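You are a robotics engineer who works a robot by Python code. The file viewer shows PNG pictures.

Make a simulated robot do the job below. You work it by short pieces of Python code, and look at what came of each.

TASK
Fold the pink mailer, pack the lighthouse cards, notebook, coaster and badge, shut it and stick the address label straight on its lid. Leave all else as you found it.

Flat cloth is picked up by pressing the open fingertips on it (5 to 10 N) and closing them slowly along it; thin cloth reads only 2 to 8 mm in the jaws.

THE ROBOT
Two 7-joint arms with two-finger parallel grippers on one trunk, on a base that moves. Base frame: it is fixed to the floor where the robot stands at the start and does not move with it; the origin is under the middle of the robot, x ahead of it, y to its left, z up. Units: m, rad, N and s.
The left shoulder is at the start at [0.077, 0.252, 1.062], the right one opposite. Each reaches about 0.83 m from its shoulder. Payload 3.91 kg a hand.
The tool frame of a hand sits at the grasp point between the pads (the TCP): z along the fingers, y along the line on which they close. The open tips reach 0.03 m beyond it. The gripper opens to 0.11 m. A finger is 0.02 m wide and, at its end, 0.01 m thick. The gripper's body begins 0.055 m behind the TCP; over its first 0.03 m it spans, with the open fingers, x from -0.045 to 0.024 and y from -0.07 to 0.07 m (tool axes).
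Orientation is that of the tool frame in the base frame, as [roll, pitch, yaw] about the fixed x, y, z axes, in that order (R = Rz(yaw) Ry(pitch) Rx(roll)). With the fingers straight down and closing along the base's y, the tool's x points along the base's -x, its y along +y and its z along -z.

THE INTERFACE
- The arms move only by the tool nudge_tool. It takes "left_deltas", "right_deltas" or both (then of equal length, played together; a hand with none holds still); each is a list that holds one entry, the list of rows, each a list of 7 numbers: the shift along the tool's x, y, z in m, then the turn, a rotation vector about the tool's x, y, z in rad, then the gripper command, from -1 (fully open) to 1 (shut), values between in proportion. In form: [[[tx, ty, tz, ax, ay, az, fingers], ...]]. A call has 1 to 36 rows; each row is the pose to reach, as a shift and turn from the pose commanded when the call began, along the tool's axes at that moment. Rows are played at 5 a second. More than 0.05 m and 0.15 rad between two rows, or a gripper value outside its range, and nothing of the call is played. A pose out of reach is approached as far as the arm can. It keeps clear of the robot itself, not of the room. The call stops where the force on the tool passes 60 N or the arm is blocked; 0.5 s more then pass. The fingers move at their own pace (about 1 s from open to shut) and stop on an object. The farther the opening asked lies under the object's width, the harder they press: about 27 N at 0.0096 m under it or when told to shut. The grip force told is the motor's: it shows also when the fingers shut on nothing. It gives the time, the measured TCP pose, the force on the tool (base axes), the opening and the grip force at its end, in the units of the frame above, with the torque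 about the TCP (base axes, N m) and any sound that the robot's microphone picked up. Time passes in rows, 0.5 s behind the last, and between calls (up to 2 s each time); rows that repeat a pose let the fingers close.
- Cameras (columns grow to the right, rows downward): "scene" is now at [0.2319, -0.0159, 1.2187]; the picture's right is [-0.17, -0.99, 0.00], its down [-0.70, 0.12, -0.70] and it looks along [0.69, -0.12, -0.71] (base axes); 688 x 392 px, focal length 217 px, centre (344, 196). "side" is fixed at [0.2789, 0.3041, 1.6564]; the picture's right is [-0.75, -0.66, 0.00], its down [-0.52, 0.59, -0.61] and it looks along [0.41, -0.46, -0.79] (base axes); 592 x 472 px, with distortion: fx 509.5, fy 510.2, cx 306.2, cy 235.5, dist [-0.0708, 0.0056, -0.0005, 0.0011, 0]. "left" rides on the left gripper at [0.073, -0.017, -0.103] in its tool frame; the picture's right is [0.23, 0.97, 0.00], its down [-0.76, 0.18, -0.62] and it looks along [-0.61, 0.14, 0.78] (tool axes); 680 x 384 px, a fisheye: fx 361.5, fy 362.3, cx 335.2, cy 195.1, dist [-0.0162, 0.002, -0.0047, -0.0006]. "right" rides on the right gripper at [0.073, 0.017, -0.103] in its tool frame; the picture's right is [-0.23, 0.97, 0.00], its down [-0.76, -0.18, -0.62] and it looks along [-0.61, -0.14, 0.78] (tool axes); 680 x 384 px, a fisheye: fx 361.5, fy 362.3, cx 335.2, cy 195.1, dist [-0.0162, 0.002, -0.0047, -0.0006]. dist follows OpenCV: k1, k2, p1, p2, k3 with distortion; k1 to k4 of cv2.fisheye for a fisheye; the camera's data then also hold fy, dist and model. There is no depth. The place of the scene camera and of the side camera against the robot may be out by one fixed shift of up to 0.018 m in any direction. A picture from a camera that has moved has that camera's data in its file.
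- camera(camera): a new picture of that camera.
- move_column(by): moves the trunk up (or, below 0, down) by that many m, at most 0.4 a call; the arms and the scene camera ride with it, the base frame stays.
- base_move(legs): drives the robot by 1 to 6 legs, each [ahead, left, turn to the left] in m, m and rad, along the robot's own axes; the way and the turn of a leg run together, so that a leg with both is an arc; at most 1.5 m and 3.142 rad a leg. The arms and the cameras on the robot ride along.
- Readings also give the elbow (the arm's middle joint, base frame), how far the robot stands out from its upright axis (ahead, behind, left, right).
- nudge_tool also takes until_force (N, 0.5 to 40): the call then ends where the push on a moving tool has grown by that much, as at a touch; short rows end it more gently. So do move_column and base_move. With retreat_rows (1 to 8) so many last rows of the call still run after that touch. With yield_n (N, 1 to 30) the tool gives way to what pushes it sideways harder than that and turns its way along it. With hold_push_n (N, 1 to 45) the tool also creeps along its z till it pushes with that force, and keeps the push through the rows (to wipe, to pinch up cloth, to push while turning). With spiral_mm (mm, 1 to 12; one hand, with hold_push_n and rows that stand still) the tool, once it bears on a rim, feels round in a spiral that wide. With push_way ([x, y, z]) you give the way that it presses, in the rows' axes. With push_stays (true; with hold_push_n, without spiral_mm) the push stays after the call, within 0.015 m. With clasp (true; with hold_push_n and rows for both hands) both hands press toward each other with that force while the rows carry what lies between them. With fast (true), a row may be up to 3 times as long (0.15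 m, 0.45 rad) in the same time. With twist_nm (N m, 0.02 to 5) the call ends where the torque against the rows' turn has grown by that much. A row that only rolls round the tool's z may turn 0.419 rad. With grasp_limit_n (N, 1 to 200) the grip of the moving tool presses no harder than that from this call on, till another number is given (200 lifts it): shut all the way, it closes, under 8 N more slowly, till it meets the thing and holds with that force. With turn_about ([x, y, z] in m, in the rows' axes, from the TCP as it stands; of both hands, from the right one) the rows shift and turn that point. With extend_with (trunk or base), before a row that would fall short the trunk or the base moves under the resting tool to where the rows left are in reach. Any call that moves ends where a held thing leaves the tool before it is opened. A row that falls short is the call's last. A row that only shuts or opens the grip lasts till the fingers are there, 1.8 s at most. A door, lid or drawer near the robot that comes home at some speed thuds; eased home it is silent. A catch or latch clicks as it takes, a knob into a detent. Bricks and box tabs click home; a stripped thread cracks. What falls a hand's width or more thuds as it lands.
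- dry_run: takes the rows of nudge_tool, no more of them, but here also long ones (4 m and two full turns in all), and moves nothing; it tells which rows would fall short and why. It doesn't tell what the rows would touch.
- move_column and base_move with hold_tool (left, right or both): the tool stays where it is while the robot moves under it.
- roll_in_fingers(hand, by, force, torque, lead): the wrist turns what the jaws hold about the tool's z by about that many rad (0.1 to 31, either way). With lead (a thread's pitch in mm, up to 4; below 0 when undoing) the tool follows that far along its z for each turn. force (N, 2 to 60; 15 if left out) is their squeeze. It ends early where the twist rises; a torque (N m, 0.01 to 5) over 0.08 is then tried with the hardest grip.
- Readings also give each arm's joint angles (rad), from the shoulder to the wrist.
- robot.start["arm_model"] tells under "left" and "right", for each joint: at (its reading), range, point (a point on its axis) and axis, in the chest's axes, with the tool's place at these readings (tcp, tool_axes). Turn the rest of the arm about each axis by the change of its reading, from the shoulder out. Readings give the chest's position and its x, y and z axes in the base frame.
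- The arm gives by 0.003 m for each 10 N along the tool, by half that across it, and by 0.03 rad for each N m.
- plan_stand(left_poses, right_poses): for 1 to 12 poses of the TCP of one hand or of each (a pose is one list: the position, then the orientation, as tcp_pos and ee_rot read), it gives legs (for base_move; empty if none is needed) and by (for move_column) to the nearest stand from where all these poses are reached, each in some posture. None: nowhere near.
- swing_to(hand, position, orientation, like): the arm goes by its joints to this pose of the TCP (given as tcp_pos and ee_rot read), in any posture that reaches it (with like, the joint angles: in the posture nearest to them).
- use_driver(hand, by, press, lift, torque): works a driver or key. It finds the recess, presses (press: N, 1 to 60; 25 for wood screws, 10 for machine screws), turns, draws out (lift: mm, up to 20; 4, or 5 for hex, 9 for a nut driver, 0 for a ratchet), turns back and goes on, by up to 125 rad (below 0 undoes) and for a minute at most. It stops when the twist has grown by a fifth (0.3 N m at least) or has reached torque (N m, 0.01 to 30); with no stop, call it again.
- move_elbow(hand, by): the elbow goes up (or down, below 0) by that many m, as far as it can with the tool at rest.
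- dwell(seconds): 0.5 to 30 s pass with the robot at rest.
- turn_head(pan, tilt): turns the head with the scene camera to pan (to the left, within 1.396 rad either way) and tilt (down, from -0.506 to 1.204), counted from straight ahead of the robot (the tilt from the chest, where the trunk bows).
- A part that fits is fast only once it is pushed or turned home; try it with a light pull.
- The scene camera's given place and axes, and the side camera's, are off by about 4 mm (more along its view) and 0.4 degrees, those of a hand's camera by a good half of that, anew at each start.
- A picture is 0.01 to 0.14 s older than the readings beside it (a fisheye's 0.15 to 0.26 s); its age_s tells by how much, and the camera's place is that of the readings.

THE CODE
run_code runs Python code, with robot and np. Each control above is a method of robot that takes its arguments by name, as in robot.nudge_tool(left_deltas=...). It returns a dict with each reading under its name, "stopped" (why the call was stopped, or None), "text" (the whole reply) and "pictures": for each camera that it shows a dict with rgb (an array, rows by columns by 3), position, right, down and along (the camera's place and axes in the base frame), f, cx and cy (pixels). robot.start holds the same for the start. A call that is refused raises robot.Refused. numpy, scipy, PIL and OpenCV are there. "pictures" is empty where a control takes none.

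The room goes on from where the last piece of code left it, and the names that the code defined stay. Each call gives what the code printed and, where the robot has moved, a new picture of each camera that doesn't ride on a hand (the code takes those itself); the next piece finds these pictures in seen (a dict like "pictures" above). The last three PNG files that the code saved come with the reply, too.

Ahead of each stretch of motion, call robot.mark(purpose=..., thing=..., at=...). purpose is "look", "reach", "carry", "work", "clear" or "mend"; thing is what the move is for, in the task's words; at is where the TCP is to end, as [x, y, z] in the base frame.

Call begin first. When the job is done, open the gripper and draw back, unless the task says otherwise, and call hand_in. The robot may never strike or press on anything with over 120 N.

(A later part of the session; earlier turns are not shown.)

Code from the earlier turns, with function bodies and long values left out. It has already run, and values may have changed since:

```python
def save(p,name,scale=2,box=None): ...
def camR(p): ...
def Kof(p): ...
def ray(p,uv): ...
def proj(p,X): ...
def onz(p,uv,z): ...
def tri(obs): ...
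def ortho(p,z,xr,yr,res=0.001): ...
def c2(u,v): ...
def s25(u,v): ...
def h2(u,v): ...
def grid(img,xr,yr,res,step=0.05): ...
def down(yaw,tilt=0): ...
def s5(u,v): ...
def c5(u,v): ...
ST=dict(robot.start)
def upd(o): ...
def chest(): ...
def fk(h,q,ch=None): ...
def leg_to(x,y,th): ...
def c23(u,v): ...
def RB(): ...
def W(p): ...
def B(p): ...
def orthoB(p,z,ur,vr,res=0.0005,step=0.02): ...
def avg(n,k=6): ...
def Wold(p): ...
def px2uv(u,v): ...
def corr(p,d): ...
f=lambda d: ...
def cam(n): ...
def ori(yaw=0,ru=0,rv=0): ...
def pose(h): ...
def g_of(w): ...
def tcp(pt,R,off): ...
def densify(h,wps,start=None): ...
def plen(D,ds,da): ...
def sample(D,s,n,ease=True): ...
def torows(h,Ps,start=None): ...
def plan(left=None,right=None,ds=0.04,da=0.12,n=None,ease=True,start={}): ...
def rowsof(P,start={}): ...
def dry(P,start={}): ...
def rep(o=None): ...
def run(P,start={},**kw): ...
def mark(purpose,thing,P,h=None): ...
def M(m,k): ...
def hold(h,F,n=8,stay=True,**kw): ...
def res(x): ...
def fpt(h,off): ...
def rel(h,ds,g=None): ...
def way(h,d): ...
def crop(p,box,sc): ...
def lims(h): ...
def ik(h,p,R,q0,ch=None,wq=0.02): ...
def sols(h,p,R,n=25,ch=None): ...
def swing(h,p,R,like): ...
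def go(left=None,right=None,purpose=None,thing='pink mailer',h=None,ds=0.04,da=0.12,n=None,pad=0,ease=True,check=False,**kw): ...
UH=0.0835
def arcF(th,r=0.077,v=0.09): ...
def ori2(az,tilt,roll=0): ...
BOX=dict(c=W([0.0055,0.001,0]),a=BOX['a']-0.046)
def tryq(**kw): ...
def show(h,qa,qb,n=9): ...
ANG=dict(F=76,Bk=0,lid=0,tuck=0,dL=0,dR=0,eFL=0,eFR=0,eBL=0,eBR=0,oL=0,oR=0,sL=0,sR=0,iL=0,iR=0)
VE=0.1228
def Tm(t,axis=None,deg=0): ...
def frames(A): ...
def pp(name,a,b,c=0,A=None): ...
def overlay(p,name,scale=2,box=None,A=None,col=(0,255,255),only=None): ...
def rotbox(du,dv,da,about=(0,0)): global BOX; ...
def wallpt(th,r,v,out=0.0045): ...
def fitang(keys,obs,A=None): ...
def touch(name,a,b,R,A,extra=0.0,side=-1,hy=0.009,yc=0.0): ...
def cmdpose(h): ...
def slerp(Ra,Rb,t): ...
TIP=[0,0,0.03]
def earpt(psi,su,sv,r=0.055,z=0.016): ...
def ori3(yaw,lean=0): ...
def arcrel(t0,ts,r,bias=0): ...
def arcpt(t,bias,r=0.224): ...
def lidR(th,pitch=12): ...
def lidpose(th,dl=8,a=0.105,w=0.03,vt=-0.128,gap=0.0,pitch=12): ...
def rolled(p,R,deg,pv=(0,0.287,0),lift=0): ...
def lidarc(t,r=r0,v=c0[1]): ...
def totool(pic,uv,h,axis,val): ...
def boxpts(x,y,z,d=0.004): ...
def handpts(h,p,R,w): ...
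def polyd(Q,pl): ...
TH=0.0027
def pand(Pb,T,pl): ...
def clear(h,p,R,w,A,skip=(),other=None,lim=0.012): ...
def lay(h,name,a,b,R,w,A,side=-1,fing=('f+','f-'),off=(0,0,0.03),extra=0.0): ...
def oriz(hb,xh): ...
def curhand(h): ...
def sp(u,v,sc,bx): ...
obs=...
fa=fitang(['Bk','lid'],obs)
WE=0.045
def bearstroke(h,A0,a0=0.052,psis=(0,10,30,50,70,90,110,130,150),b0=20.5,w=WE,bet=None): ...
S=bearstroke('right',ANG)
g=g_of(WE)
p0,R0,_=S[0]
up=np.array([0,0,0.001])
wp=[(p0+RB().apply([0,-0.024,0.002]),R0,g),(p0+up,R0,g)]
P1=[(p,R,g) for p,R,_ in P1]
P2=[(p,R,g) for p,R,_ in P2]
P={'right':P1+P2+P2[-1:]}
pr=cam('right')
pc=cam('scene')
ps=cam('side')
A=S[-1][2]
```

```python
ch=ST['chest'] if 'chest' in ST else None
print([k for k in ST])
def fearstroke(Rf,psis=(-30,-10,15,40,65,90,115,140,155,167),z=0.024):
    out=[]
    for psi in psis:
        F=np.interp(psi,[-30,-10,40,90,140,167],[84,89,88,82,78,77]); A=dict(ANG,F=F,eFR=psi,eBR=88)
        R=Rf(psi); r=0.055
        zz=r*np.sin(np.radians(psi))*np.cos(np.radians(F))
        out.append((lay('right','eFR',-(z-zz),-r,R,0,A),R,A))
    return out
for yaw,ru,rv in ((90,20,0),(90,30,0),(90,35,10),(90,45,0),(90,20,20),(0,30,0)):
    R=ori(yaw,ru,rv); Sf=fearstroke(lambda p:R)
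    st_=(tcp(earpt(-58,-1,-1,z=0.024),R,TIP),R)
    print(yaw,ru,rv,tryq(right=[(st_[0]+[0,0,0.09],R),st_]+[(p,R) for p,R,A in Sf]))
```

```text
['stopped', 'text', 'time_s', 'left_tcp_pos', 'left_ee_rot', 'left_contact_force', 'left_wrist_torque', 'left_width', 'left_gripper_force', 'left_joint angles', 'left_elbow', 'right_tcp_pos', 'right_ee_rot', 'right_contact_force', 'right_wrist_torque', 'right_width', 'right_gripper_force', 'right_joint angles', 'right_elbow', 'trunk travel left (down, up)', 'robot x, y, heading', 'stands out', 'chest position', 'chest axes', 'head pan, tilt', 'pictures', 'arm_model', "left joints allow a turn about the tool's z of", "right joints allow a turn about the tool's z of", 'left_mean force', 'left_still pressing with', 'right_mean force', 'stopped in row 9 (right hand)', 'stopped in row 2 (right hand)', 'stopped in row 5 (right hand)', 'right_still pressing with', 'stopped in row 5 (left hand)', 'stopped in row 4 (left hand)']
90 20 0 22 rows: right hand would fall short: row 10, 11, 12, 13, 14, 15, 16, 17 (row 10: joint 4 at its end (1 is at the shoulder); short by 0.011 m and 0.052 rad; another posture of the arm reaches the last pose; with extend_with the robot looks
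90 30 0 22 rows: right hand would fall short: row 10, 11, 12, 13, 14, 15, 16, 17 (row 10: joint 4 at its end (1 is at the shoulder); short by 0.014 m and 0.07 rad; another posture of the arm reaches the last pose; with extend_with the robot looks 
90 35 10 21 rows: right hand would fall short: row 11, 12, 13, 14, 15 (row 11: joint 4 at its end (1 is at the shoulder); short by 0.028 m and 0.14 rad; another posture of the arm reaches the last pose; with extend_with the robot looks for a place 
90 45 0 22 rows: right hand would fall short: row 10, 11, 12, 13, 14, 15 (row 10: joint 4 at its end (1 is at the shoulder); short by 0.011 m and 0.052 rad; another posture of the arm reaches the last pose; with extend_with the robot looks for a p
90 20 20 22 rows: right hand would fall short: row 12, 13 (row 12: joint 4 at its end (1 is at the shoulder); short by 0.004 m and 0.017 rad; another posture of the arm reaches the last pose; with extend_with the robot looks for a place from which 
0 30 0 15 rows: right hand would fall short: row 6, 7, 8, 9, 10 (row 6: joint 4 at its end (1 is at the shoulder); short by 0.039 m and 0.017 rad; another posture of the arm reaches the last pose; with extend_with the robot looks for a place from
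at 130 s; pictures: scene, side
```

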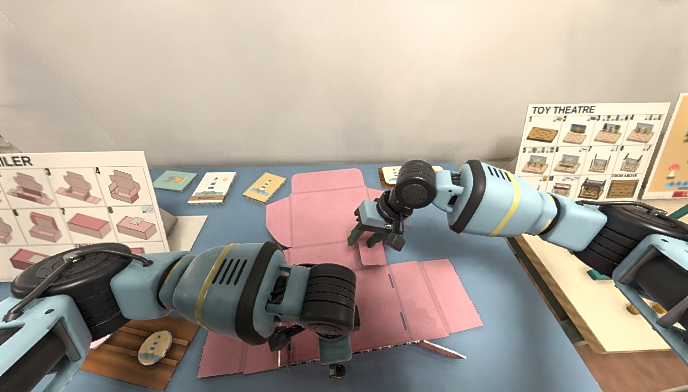

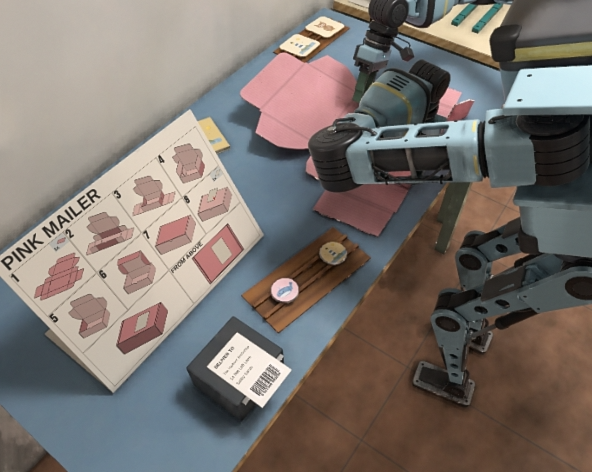

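```python
q=np.array(ST['right_joint angles']); _,_,pts=fk('right',q); print([B(x) for x in pts]); SHR=pts[1]
pR,RR=pose('right'); wl=RR.inv().apply(pts[5]-pR); print('wrist in tool',wl)
ql=np.array(ST['left_joint angles']); _,_,ptl=fk('left',ql); print([B(x) for x in ptl])
for yaw,ru,rv in ((90,20,0),(90,20,20),(90,10,25),(90,20,30),(90,10,35),(90,0,30),(90,40,25),(90,55,0),(90,60,10)):
    R=ori(yaw,ru,rv); Sf=fearstroke(lambda p:R,psis=(-30,15,65,115,167))
    print(yaw,ru,rv,[round(float(np.linalg.norm(p+R.apply(wl)-SHR)),3) for p,R,A in Sf],B(Sf[0][0]+R.apply(TIP)))
```

```text
[array([-0.2944, -0.1508,  0.3626]), array([-0.293 , -0.2208,  0.3626]), array([-0.2247, -0.2849,  0.328 ]), array([-0.0453, -0.4119,  0.2454]), array([ 0.0241, -0.3364,  0.2391]), array([ 0.1178, -0.1499,  0.2482]), array([ 0.1207, -0.1268,  0.1984])]
wrist in tool [-0.0008 -0.002  -0.1895]
[array([-0.3019,  0.2131,  0.3625]), array([-0.3033,  0.2831,  0.3624]), array([-0.2137,  0.3063,  0.325 ]), array([0.0005, 0.3315, 0.2321]), array([0.0024, 0.2295, 0.2192]), array([-0.0497,  0.0272,  0.2187]), array([-0.0493,  0.0269,  0.1637])]
90 20 0 [0.206, 0.25, 0.286, 0.297, 0.276] [-0.1402 -0.155   0.0211]
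90 20 20 [0.259, 0.306, 0.355, 0.366, 0.341] [-0.1544 -0.1468  0.0196]
90 10 25 [0.275, 0.314, 0.372, 0.389, 0.368] [-0.1572 -0.1451  0.0193]
90 20 30 [0.286, 0.335, 0.391, 0.401, 0.375] [-0.1657 -0.1402  0.0184]
90 10 35 [0.305, 0.344, 0.41, 0.426, 0.403] [-0.168  -0.1389  0.0181]
90 0 30 [0.301, 0.326, 0.392, 0.416, 0.399] [-0.1574 -0.145   0.0193]
90 40 25 [0.286, 0.345, 0.383, 0.383, 0.354] [-0.1628 -0.1419  0.0187]
90 55 0 [0.285, 0.33, 0.351, 0.344, 0.313] [-0.145  -0.1522  0.0206]
90 60 10 [0.309, 0.358, 0.379, 0.371, 0.341] [-0.1503 -0.1492  0.02  ]
at 130 s; pictures: none, as the robot has not moved
```

```python
for yaw in (0,30,60):
    Rf=lambda psi: ori(yaw,np.interp(psi,[-30,40,140],[58,45,24]),np.interp(psi,[-30,90],[6,0]))
    Sf=fearstroke(Rf); p0,R0,_=Sf[0]
    st_=[(p0+RB().apply([0.04,-0.10,0.03]),R0,1),(p0+RB().apply([-0.012,-0.065,0.015]),R0,1),(p0+RB().apply([-0.012,0,0]),R0,1)]
    print(yaw,tryq(right=st_+[(p,R) for p,R,A in Sf]))
    for p,R,_ in st_: print('  pre',B(p+R.apply(TIP)),clear('right',p,R,0,dict(ANG,eBR=88)))
    for p,R,A in Sf: print('  ',A['eFR'],B(p+R.apply(TIP)),clear('right',p,R,0,A,skip=(('f','eFR'),),other=curhand('left')))
```

```text
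0 18 rows: every row is in reach
  pre [-0.1045 -0.2525  0.0506] {}
  pre [-0.1565 -0.2175  0.0356] {}
  pre [-0.1565 -0.1525  0.0206] {'f+/eFR': 12}
   -30 [-0.1445 -0.1525  0.0206] {}
   -10 [-0.1138 -0.1734  0.0236] {}
   15 [-0.0841 -0.1797  0.0236] {}
   40 [-0.0607 -0.1748  0.0236] {}
   65 [-0.0415 -0.1589  0.0234] {}
   90 [-0.0313 -0.1337  0.0238] {}
   115 [-0.0311 -0.1126  0.0248] {}
   140 [-0.0408 -0.0906  0.0261] {}
   155 [-0.052  -0.0791  0.0264] {}
   167 [-0.0635 -0.0722  0.0264] {'other': 39}
30 18 rows: every row is in reach
  pre [-0.1059 -0.2517  0.0505] {}
  pre [-0.1579 -0.2167  0.0355] {}
  pre [-0.1579 -0.1517  0.0205] {'f-/eFR': 11}
   -30 [-0.1459 -0.1517  0.0205] {}
   -10 [-0.1153 -0.1731  0.0236] {}
   15 [-0.0844 -0.1798  0.0236] {}
   40 [-0.0584 -0.1728  0.0237] {}
   65 [-0.0415 -0.1589  0.0234] {}
   90 [-0.0313 -0.1368  0.0238] {}
   115 [-0.0323 -0.11    0.0246] {}
   140 [-0.0413 -0.0902  0.026 ] {}
   155 [-0.0509 -0.0797  0.0267] {'other': 34}
   167 [-0.0609 -0.0728  0.027 ] {'other': 27}
60 20 rows: every row is in reach
  pre [-0.1096 -0.2495  0.0501] {}
  pre [-0.1616 -0.2145  0.0351] {}
  pre [-0.1616 -0.1495  0.0201] {'f-/table': 11, 'f-/eFR': 11}
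   -30 [-0.1496 -0.1495  0.0201] {'f-/table': 11}
   -10 [-0.1193 -0.1724  0.0235] {}
   15 [-0.086  -0.1802  0.0236] {}
   40 [-0.0604 -0.1745  0.0236] {}
   65 [-0.0402 -0.1561  0.0235] {}
   90 [-0.0313 -0.1368  0.0238] {}
   115 [-0.031  -0.1127  0.0248] {}
   140 [-0.043  -0.0888  0.0256] {}
   155 [-0.0528 -0.0787  0.0262] {'other': 36}
   167 [-0.0617 -0.0726  0.0268] {'other': 30}
at 130 s; pictures: scene, side
```

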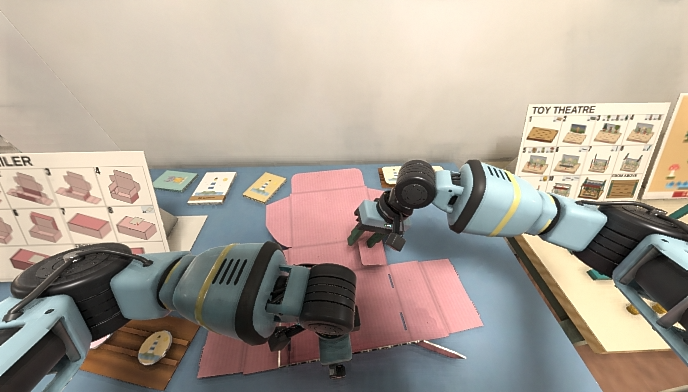

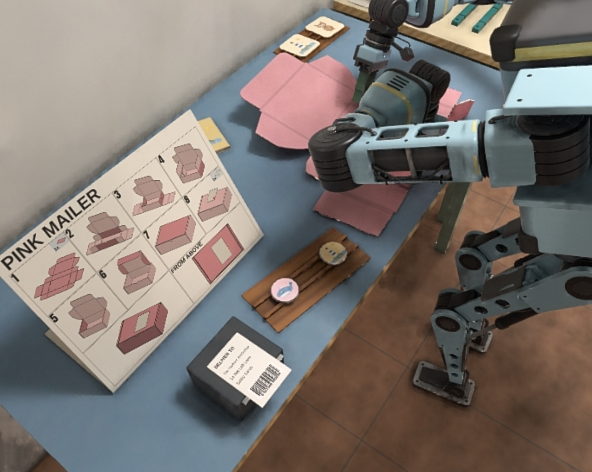

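```python
Sa=bearstroke('right',ANG,psis=(158,165),bet=9.5)
Sb=bearstroke('right',ANG,psis=(150,125,100,80))
for i,bb in enumerate((12,17,20,20)):
    Sb[i]=bearstroke('right',ANG,psis=((150,125,100,78)[i],),bet=bb)[0]
for p,R,A in Sa: print(B(p+R.apply([0,-WE/2,0.03])),clear('right',p,R,WE,A))
g=g_of(WE)
Pa=[(p,R,g) for p,R,A in Sa]; Pa+=Pa[-1:]
Pb=plan(right=[(p,R,g) for p,R,A in Sb],n=7,ease=False,start={'right':Pa[-1][:2]})['right']
P={'right':Pa+Pb+Pb[-1:]}
mark('work','pink mailer',P); run(P)
pr=cam('right'); pc=cam('scene')
A=dict(ANG,eBR=88,Bk=19)
overlay(pr,'r.png',2,None,A); overlay(pc,'scene.png',5,(300,160,500,330),A)
```

```text
[ 0.1308 -0.0724  0.0326] {'f-/eBR': 2}
[ 0.1316 -0.0701  0.0275] {'f-/eBR': 2}
  > right joints allow a turn about the tool's z of: [2.443, -3.665]
l tcp [-0.049   0.0261  0.0285] tip [-0.0489  0.026  -0.0015] F [-1.7  3.4 22. ] T [ 0.13 -1.21  0.18] w 0.1094 q [ 1.59  0.22 -1.69  2.04  1.13 -1.57  0.25]
r tcp [ 0.1132 -0.1453  0.1067] tip [ 0.1158 -0.1234  0.0864] F [ 0.4 -0.2 -0.4] T [ 0.01  0.03 -0.01] w 0.0445 q [ 1.31  1.04 -1.12  1.92  1.8  -0.91  0.65]
at 132 s; pictures: scene, side, r.png, scene.png
```

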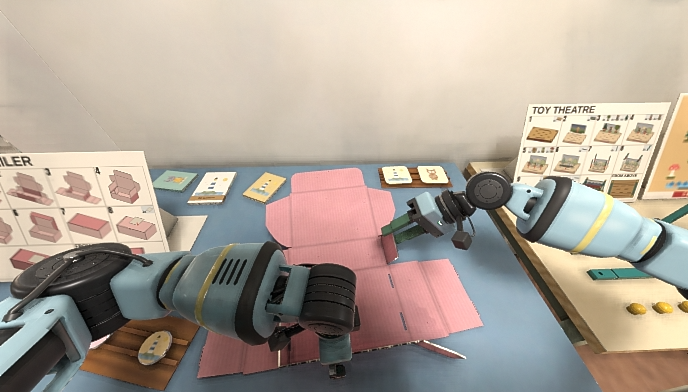

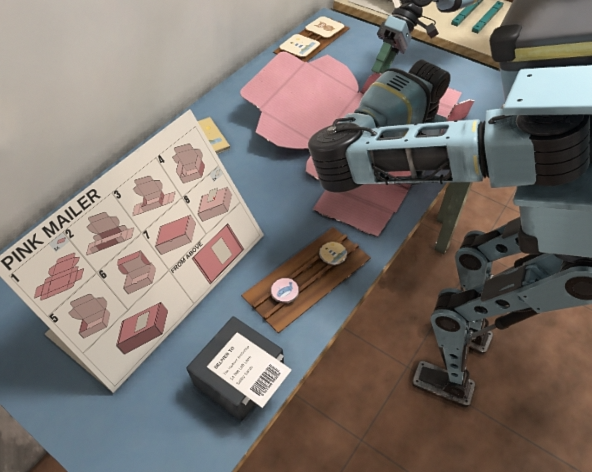

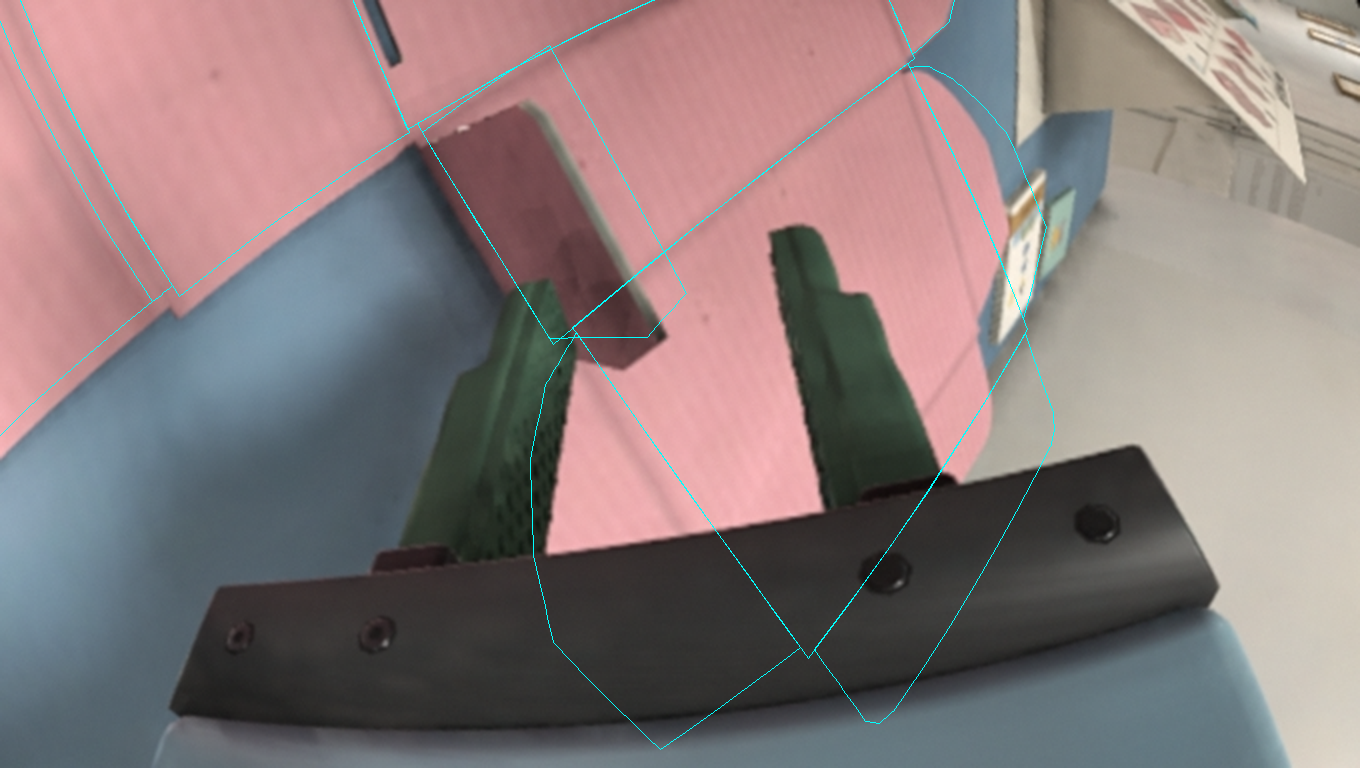

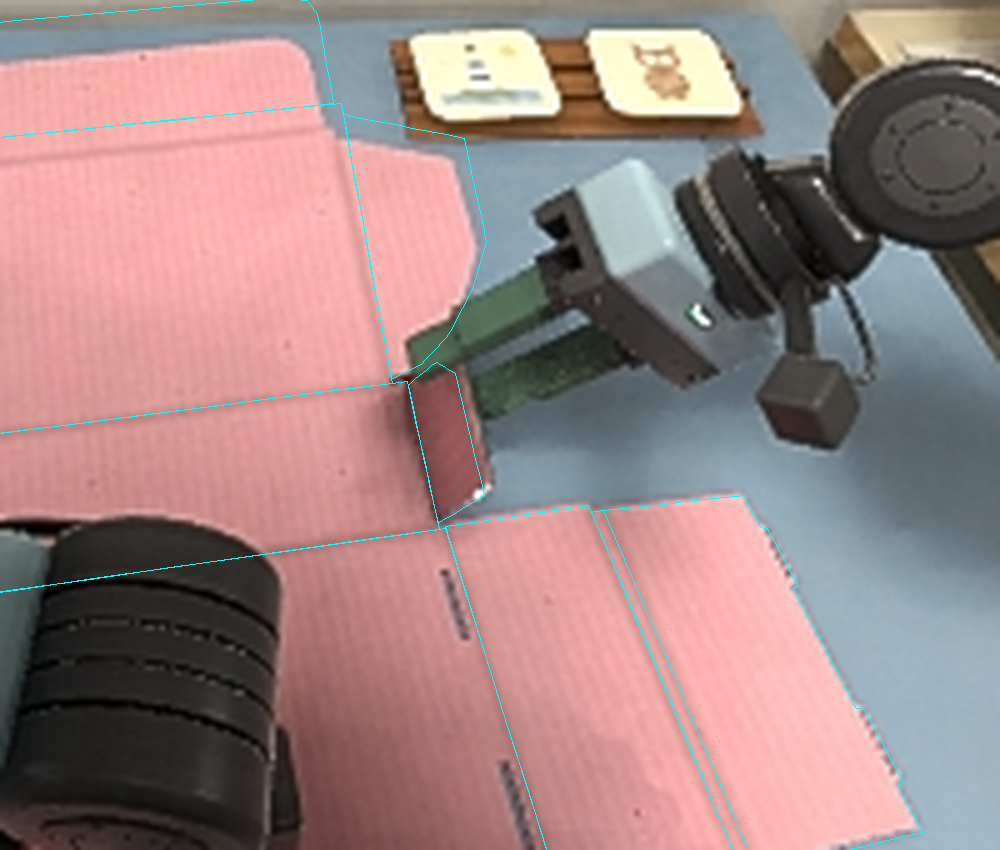

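```python
ps=cam('side'); pc=cam('scene')
obs=[(pc,('dR',0.134,-0.068),sp(453,159,5,(300,160))),(pc,('lid',0.1635,-0.1145),sp(333,130,5,(300,160))),(pr,('eBR',0.059,-0.079,-0.001),h2(668,334)),(pr,('eBR',0.003,-0.079,-0.001),h2(528,100))]
fa=fitang(['Bk','lid','eBR'],obs)
overlay(ps,'side.png',5,(235,10,440,200),dict(ANG,Bk=11,lid=7,eBR=85))
print(lims('right').round(2))
def earpinch(h,beta,lean,a=0.045,b=0.058,off=(0,0,0.015),yaw=0):
    s=-1 if h=='right' else 1; be=np.radians(beta); R=ori(yaw,0,-lean)
    P=[UH+a*np.cos(be)-b*np.sin(be),s*(VE+TH/2),a*np.sin(be)+b*np.cos(be)]
    return tcp(W(P),R,off),R
for l0,l1 in((-35,35),(-25,30),(-15,30)):
    wp=[earpinch('right',b,np.interp(b,[11,90],[l0,l1])) for b in np.linspace(11,90,8)]
    print(l0,l1,tryq(right=wp))
    for (p,R),b in list(zip(wp,np.linspace(11,90,8)))[::7]: print('  ',B(p+R.apply(TIP)),clear('right',p,R,0.003,dict(ANG,Bk=b,eBR=90,eFR=88,F=82,lid=9),skip=(('f','eBR'),),other=curhand('left'),lim=0.025))
```

```text
{'Bk': np.float64(14.2), 'lid': np.float64(2.2), 'eBR': np.float64(83.4)} [-0.2  0.1  0.  -0.1 -4.1  2.4  2.9 -3.5]
[[-1.15  2.97]
 [-0.4   2.57]
 [-2.57  2.57]
 [ 0.03  2.51]
 [-2.86  2.86]
 [-2.01  2.01]
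 [-3.    3.  ]]
-35 35 20 rows: every row is in reach
   [ 0.108  -0.1241  0.0532] {}
   [ 0.0341 -0.1241  0.0327] {'f+/eFR': 8, 'f-/eFR': 8, 'body/eFR': 12, 'cam/F': 11, 'cam/eFR': 15}
-25 30 17 rows: every row is in reach
   [ 0.1103 -0.1242  0.0519] {}
   [ 0.033  -0.1241  0.032 ] {'f+/eFR': 12, 'f-/eFR': 12, 'body/eFR': 18, 'cam/F': 19, 'cam/eFR': 22}
-15 30 14 rows: every row is in reach
   [ 0.1127 -0.1241  0.051 ] {}
   [ 0.033  -0.1241  0.032 ] {'f+/eFR': 12, 'f-/eFR': 12, 'body/eFR': 18, 'cam/F': 19, 'cam/eFR': 22}
at 132 s; pictures: scene, side, side.png
```

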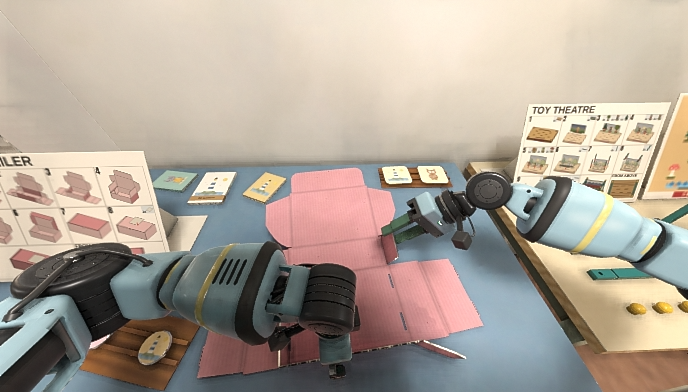

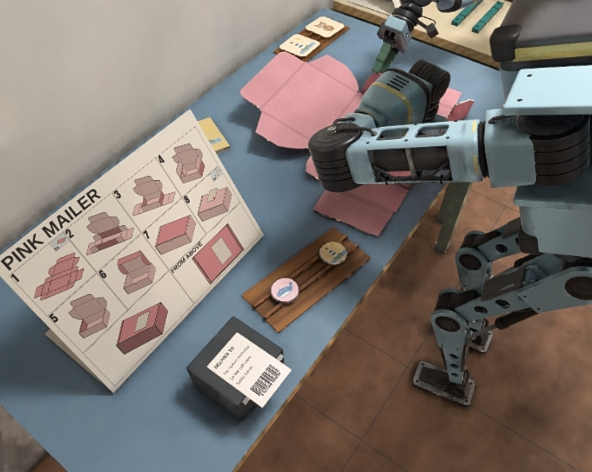

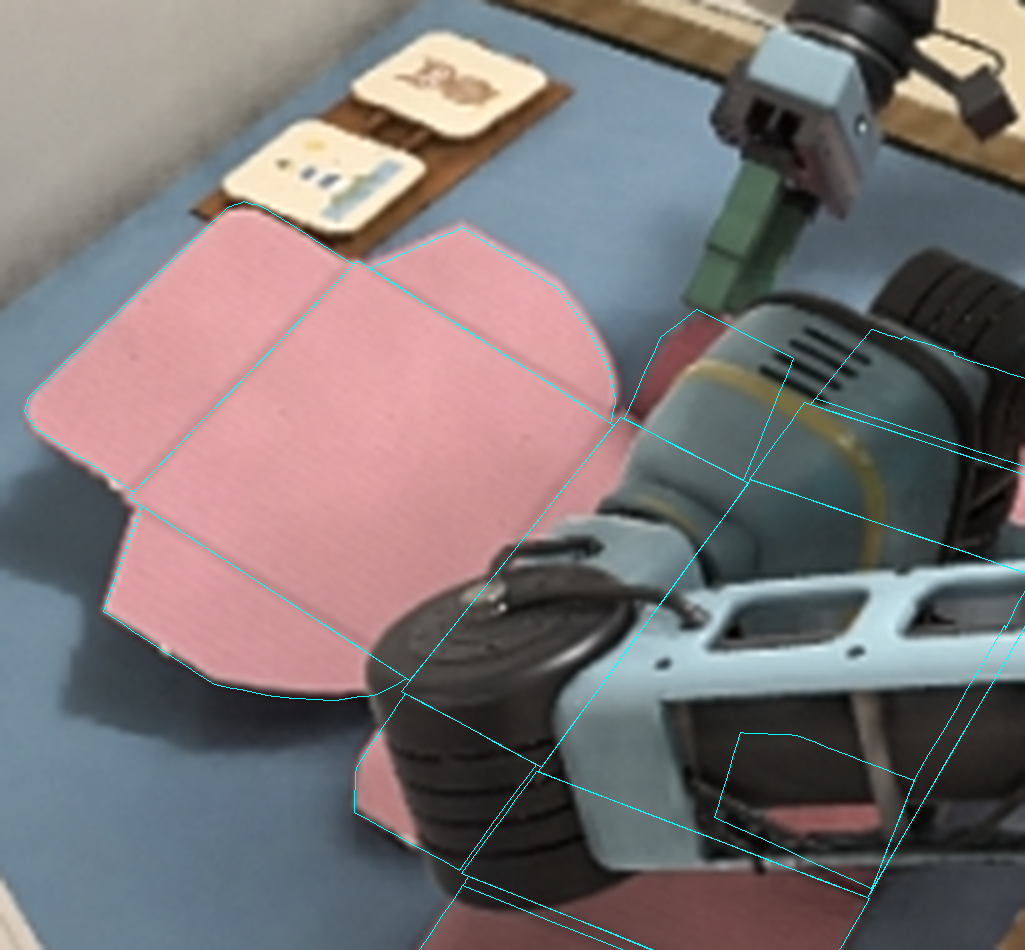

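```python
ANG.update(Bk=11.5,lid=6,eBR=84)
Rf=lambda psi: ori(0,np.interp(psi,[-30,40,140],[58,45,24]),np.interp(psi,[-30,90],[6,0]))
Sf=fearstroke(Rf); p0,R0,_=Sf[0]
pR,RR=pose('right')
wp=[(tcp(W([0.075,-0.185,0.092]),RR,TIP),RR,g_of(WE)),(p0+RB().apply([0.04,-0.09,0.025]),R0,1),(p0+RB().apply([-0.008,-0.062,0.014]),R0,1),(p0+RB().apply([-0.012,0,0.002]),R0,1)]
P=go(right=wp,check=True,ds=0.036)
for p,R,g in P['right']: print(B(p+R.apply(TIP)),round(g,2),clear('right',p,R,(1-g)*0.055,ANG,lim=0.02))
```

```text
11 rows
every row is in reach
[ 0.101  -0.1458  0.0884] 0.18 {}
[ 0.0837 -0.1719  0.0908] 0.18 {}
[ 0.0566 -0.1908  0.0872] 0.27 {}
[ 0.0207 -0.2023  0.0778] 0.43 {}
[-0.017  -0.2143  0.0681] 0.6 {}
[-0.0553 -0.2266  0.0582] 0.78 {}
[-0.093  -0.2388  0.0485] 0.95 {}
[-0.1267 -0.2296  0.0405] 1.0 {}
[-0.1528 -0.2097  0.0337] 1.0 {}
[-0.1548 -0.1789  0.0277] 1.0 {'f+/eFR': 12, 'f-/eFR': 15}
[-0.1565 -0.1525  0.0226] 1.0 {'f+/eFR': 12, 'f-/table': 16, 'f-/eFR': 14}
at 132 s; pictures: scene, side
```

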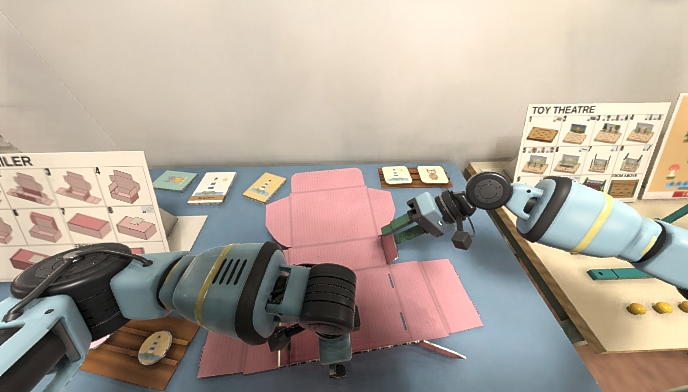

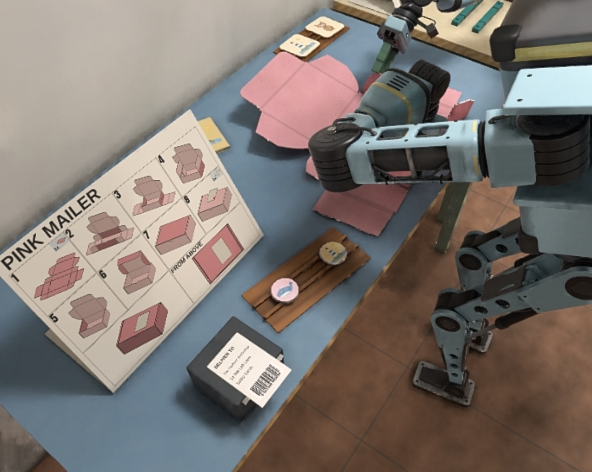

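```python
go(right=wp,ds=0.036,purpose='reach',thing='pink mailer')
go(right=[(p,R,1) for p,R,A in Sf[:-1]],ds=0.024,da=0.1,purpose='work',thing='pink mailer',pad=1)
pr=cam('right'); pc=cam('scene'); pl=cam('left')
A=dict(Sf[-2][2],eBR=84)
overlay(pr,'r.png',2,None,A); overlay(pc,'scene.png',4,(250,200,520,392),A); overlay(pl,'l.png',2,None,A)
```

```text
> right joints allow a turn about the tool's z of: [2.967, -2.967]
l tcp [-0.049   0.0261  0.0285] tip [-0.0489  0.026  -0.0015] F [-1.7  1.9 21.3] T [ 0.13 -1.18  0.16] w 0.1095 q [ 1.59  0.22 -1.69  2.04  1.13 -1.57  0.25]
r tcp [-0.1556 -0.1767  0.0368] tip [-0.1571 -0.1513  0.021 ] F [ 0.1 -0.2  0.3] T [0.02 0.02 0.  ] w 0.0002 q [ 0.69  1.53 -1.27  2.38  2.21 -0.41 -0.08]
  > right joints allow a turn about the tool's z of: [2.094, -5.061]
l tcp [-0.049   0.026   0.0285] tip [-0.0489  0.0259 -0.0015] F [-2.   2.1 21.8] T [ 0.11 -1.24  0.13] w 0.1094 q [ 1.6   0.22 -1.68  2.04  1.13 -1.57  0.26]
r tcp [-0.0533 -0.0933  0.0542] tip [-0.0534 -0.0811  0.0268] F [ 0.1 -0.8  1.5] T [-0.02 -0.01  0.01] w 0.0002 q [ 1.23  0.94 -1.29  2.44  1.09 -1.25  1.41]
at 137 s; pictures: scene, side, r.png, scene.png, l.png
```

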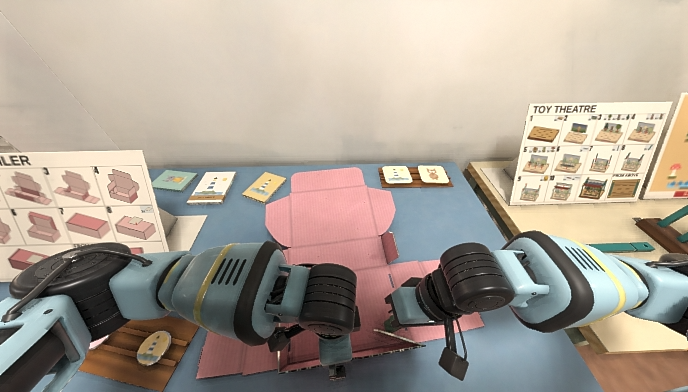

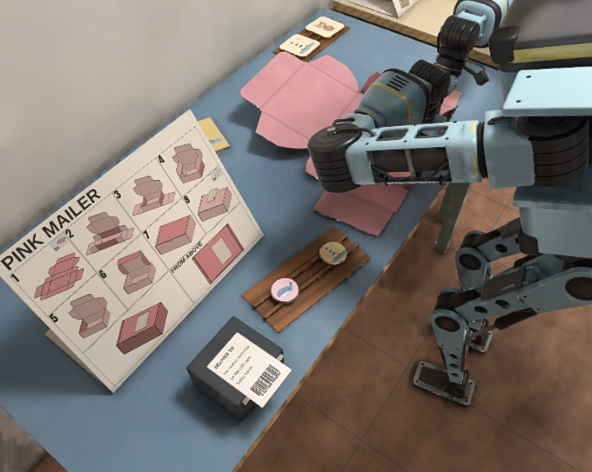

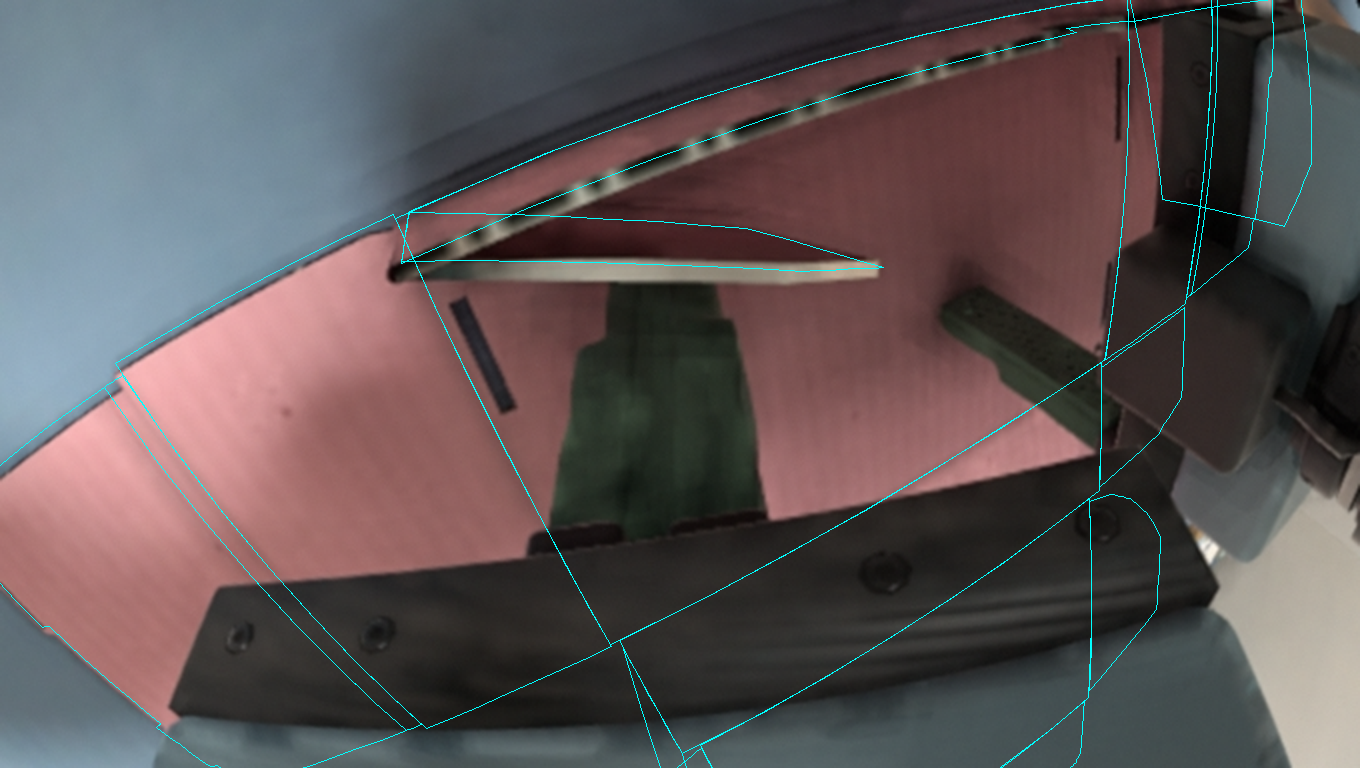

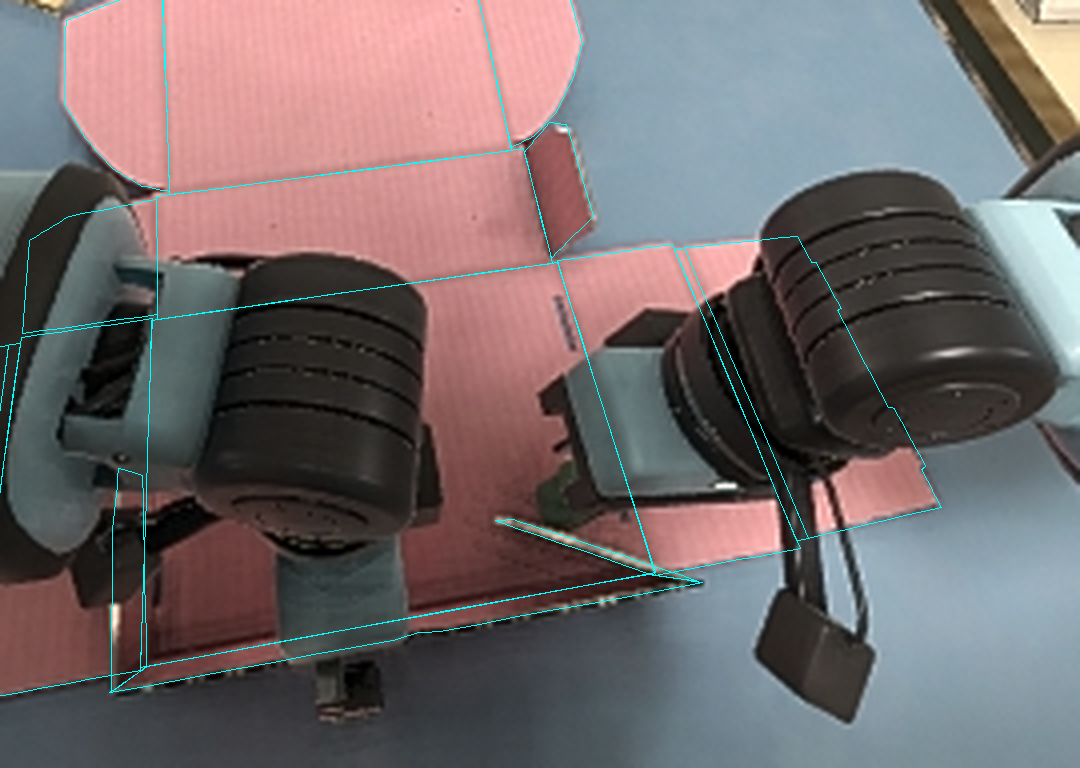

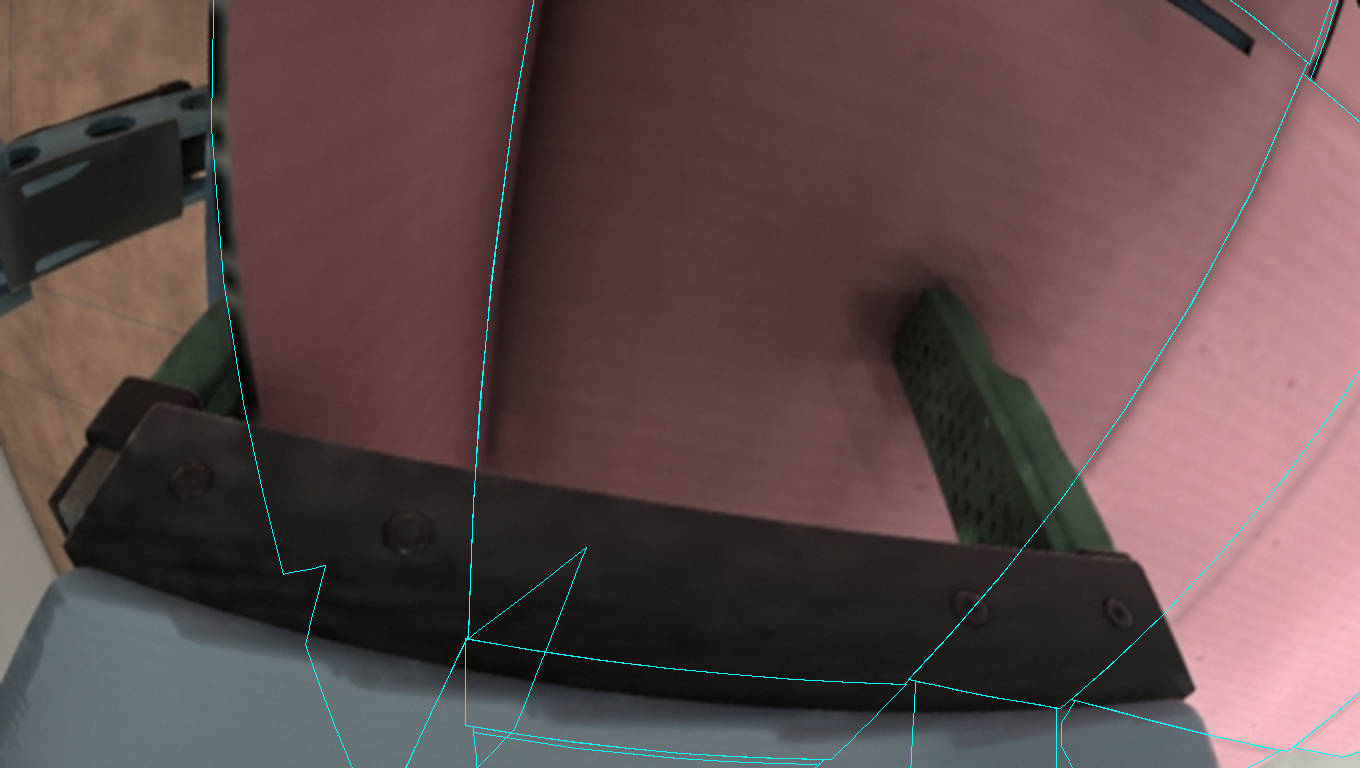

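```python
pE,RE,_=Sf[-1]
Pa=[(0.5*(Sf[-2][0]+pE),RE,1.),(pE,RE,1.),(pE,RE,1.)]
back=[(tcp(W([-0.040,-0.092,0.03]),RE,TIP),RE,1.),(tcp(W([-0.027,-0.118,0.04]),RE,TIP),RE,1.),(tcp(W([-0.018,-0.146,0.06]),RE,TIP),RE,1.)]
Pb=plan(right=back,n=5,ease=False,start={'right':(pE,RE)})['right']; Pb=[(p,R,1.) for p,R,_ in Pb]
P={'right':Pa+Pb}
mark('work','pink mailer',P); run(P)
ANG.update(F=79,eFR=86)
pg,Rg=earpinch('right',11.5,-35)
pre=pg-Rg.apply([0,0,0.05])
Rm=slerp(RE,Rg,0.45) if 'slerp' in globals() else RE
wp=[(tcp(W([0.035,-0.152,0.105]),Rm,TIP),Rm,1.0),(pre,Rg,g_of(0.04))]
P=go(right=wp,check=True)
for p,R,g in P['right']: print(B(p+R.apply(TIP)),round(g,2),clear('right',p,R,(1-g)*0.055,ANG,lim=0.02,other=curhand('left')))
```

```text
> right joints allow a turn about the tool's z of: [1.745, -4.189]
l tcp [-0.049   0.026   0.0285] tip [-0.0489  0.0259 -0.0015] F [-2.1  2.4 22. ] T [ 0.14 -1.2   0.14] w 0.1095 q [ 1.6   0.22 -1.68  2.04  1.13 -1.57  0.26]
r tcp [-0.0156 -0.1574  0.0872] tip [-0.0157 -0.1452  0.0598] F [-0.1 -0.1  0. ] T [ 0.    0.   -0.03] w 0.0002 q [ 1.29  1.15 -1.17  2.38  1.37 -1.21  1.16]
7 rows
every row is in reach
[-0.0027 -0.1469  0.0711] 1.0 {'f+/eFR': 10, 'f-/eFR': 18}
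[ 0.0133 -0.149   0.0853] 1.0 {}
[ 0.0315 -0.1515  0.1018] 1.0 {}
[ 0.0598 -0.1451  0.102 ] 0.82 {}
[ 0.089  -0.1371  0.0988] 0.61 {'f+/eBR': 14, 'f-/eBR': 18}
[ 0.115  -0.13    0.0963] 0.42 {'f+/eBR': 18, 'f-/eBR': 13}
[ 0.1361 -0.1242  0.0945] 0.27 {'f-/eBR': 17}
at 139 s; pictures: scene, side
```

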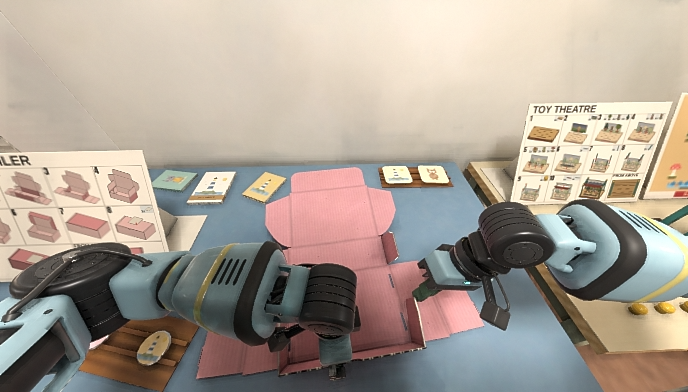

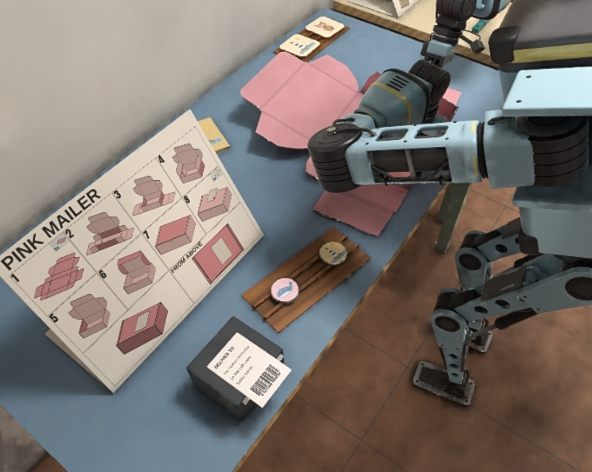

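```python
wp=[(tcp(W([0.035,-0.152,0.108]),Rm,TIP),Rm,0.7),(pre+[0,0,0.004],Rg,g_of(0.04))]
go(right=wp,purpose='reach',thing='pink mailer',pad=1)
pr=cam('right'); pc=cam('scene')
overlay(pr,'r.png',2,None,ANG); overlay(pc,'scene.png',4,(250,200,520,392),ANG)
```

```text
> right joints allow a turn about the tool's z of: [2.269, -3.84]
l tcp [-0.049   0.026   0.0284] tip [-0.0489  0.026  -0.0016] F [-1.7  3.4 22.3] T [ 0.16 -1.25  0.18] w 0.1095 q [ 1.59  0.22 -1.69  2.03  1.13 -1.56  0.25]
r tcp [ 0.1521 -0.1257  0.1218] tip [ 0.1348 -0.1255  0.0973] F [0.2 0.1 0.1] T [-0.01 -0.02  0.01] w 0.0399 q [ 1.81  0.41 -1.52  1.15  1.88 -1.92  0.83]
at 141 s; pictures: scene, side, r.png, scene.png
```

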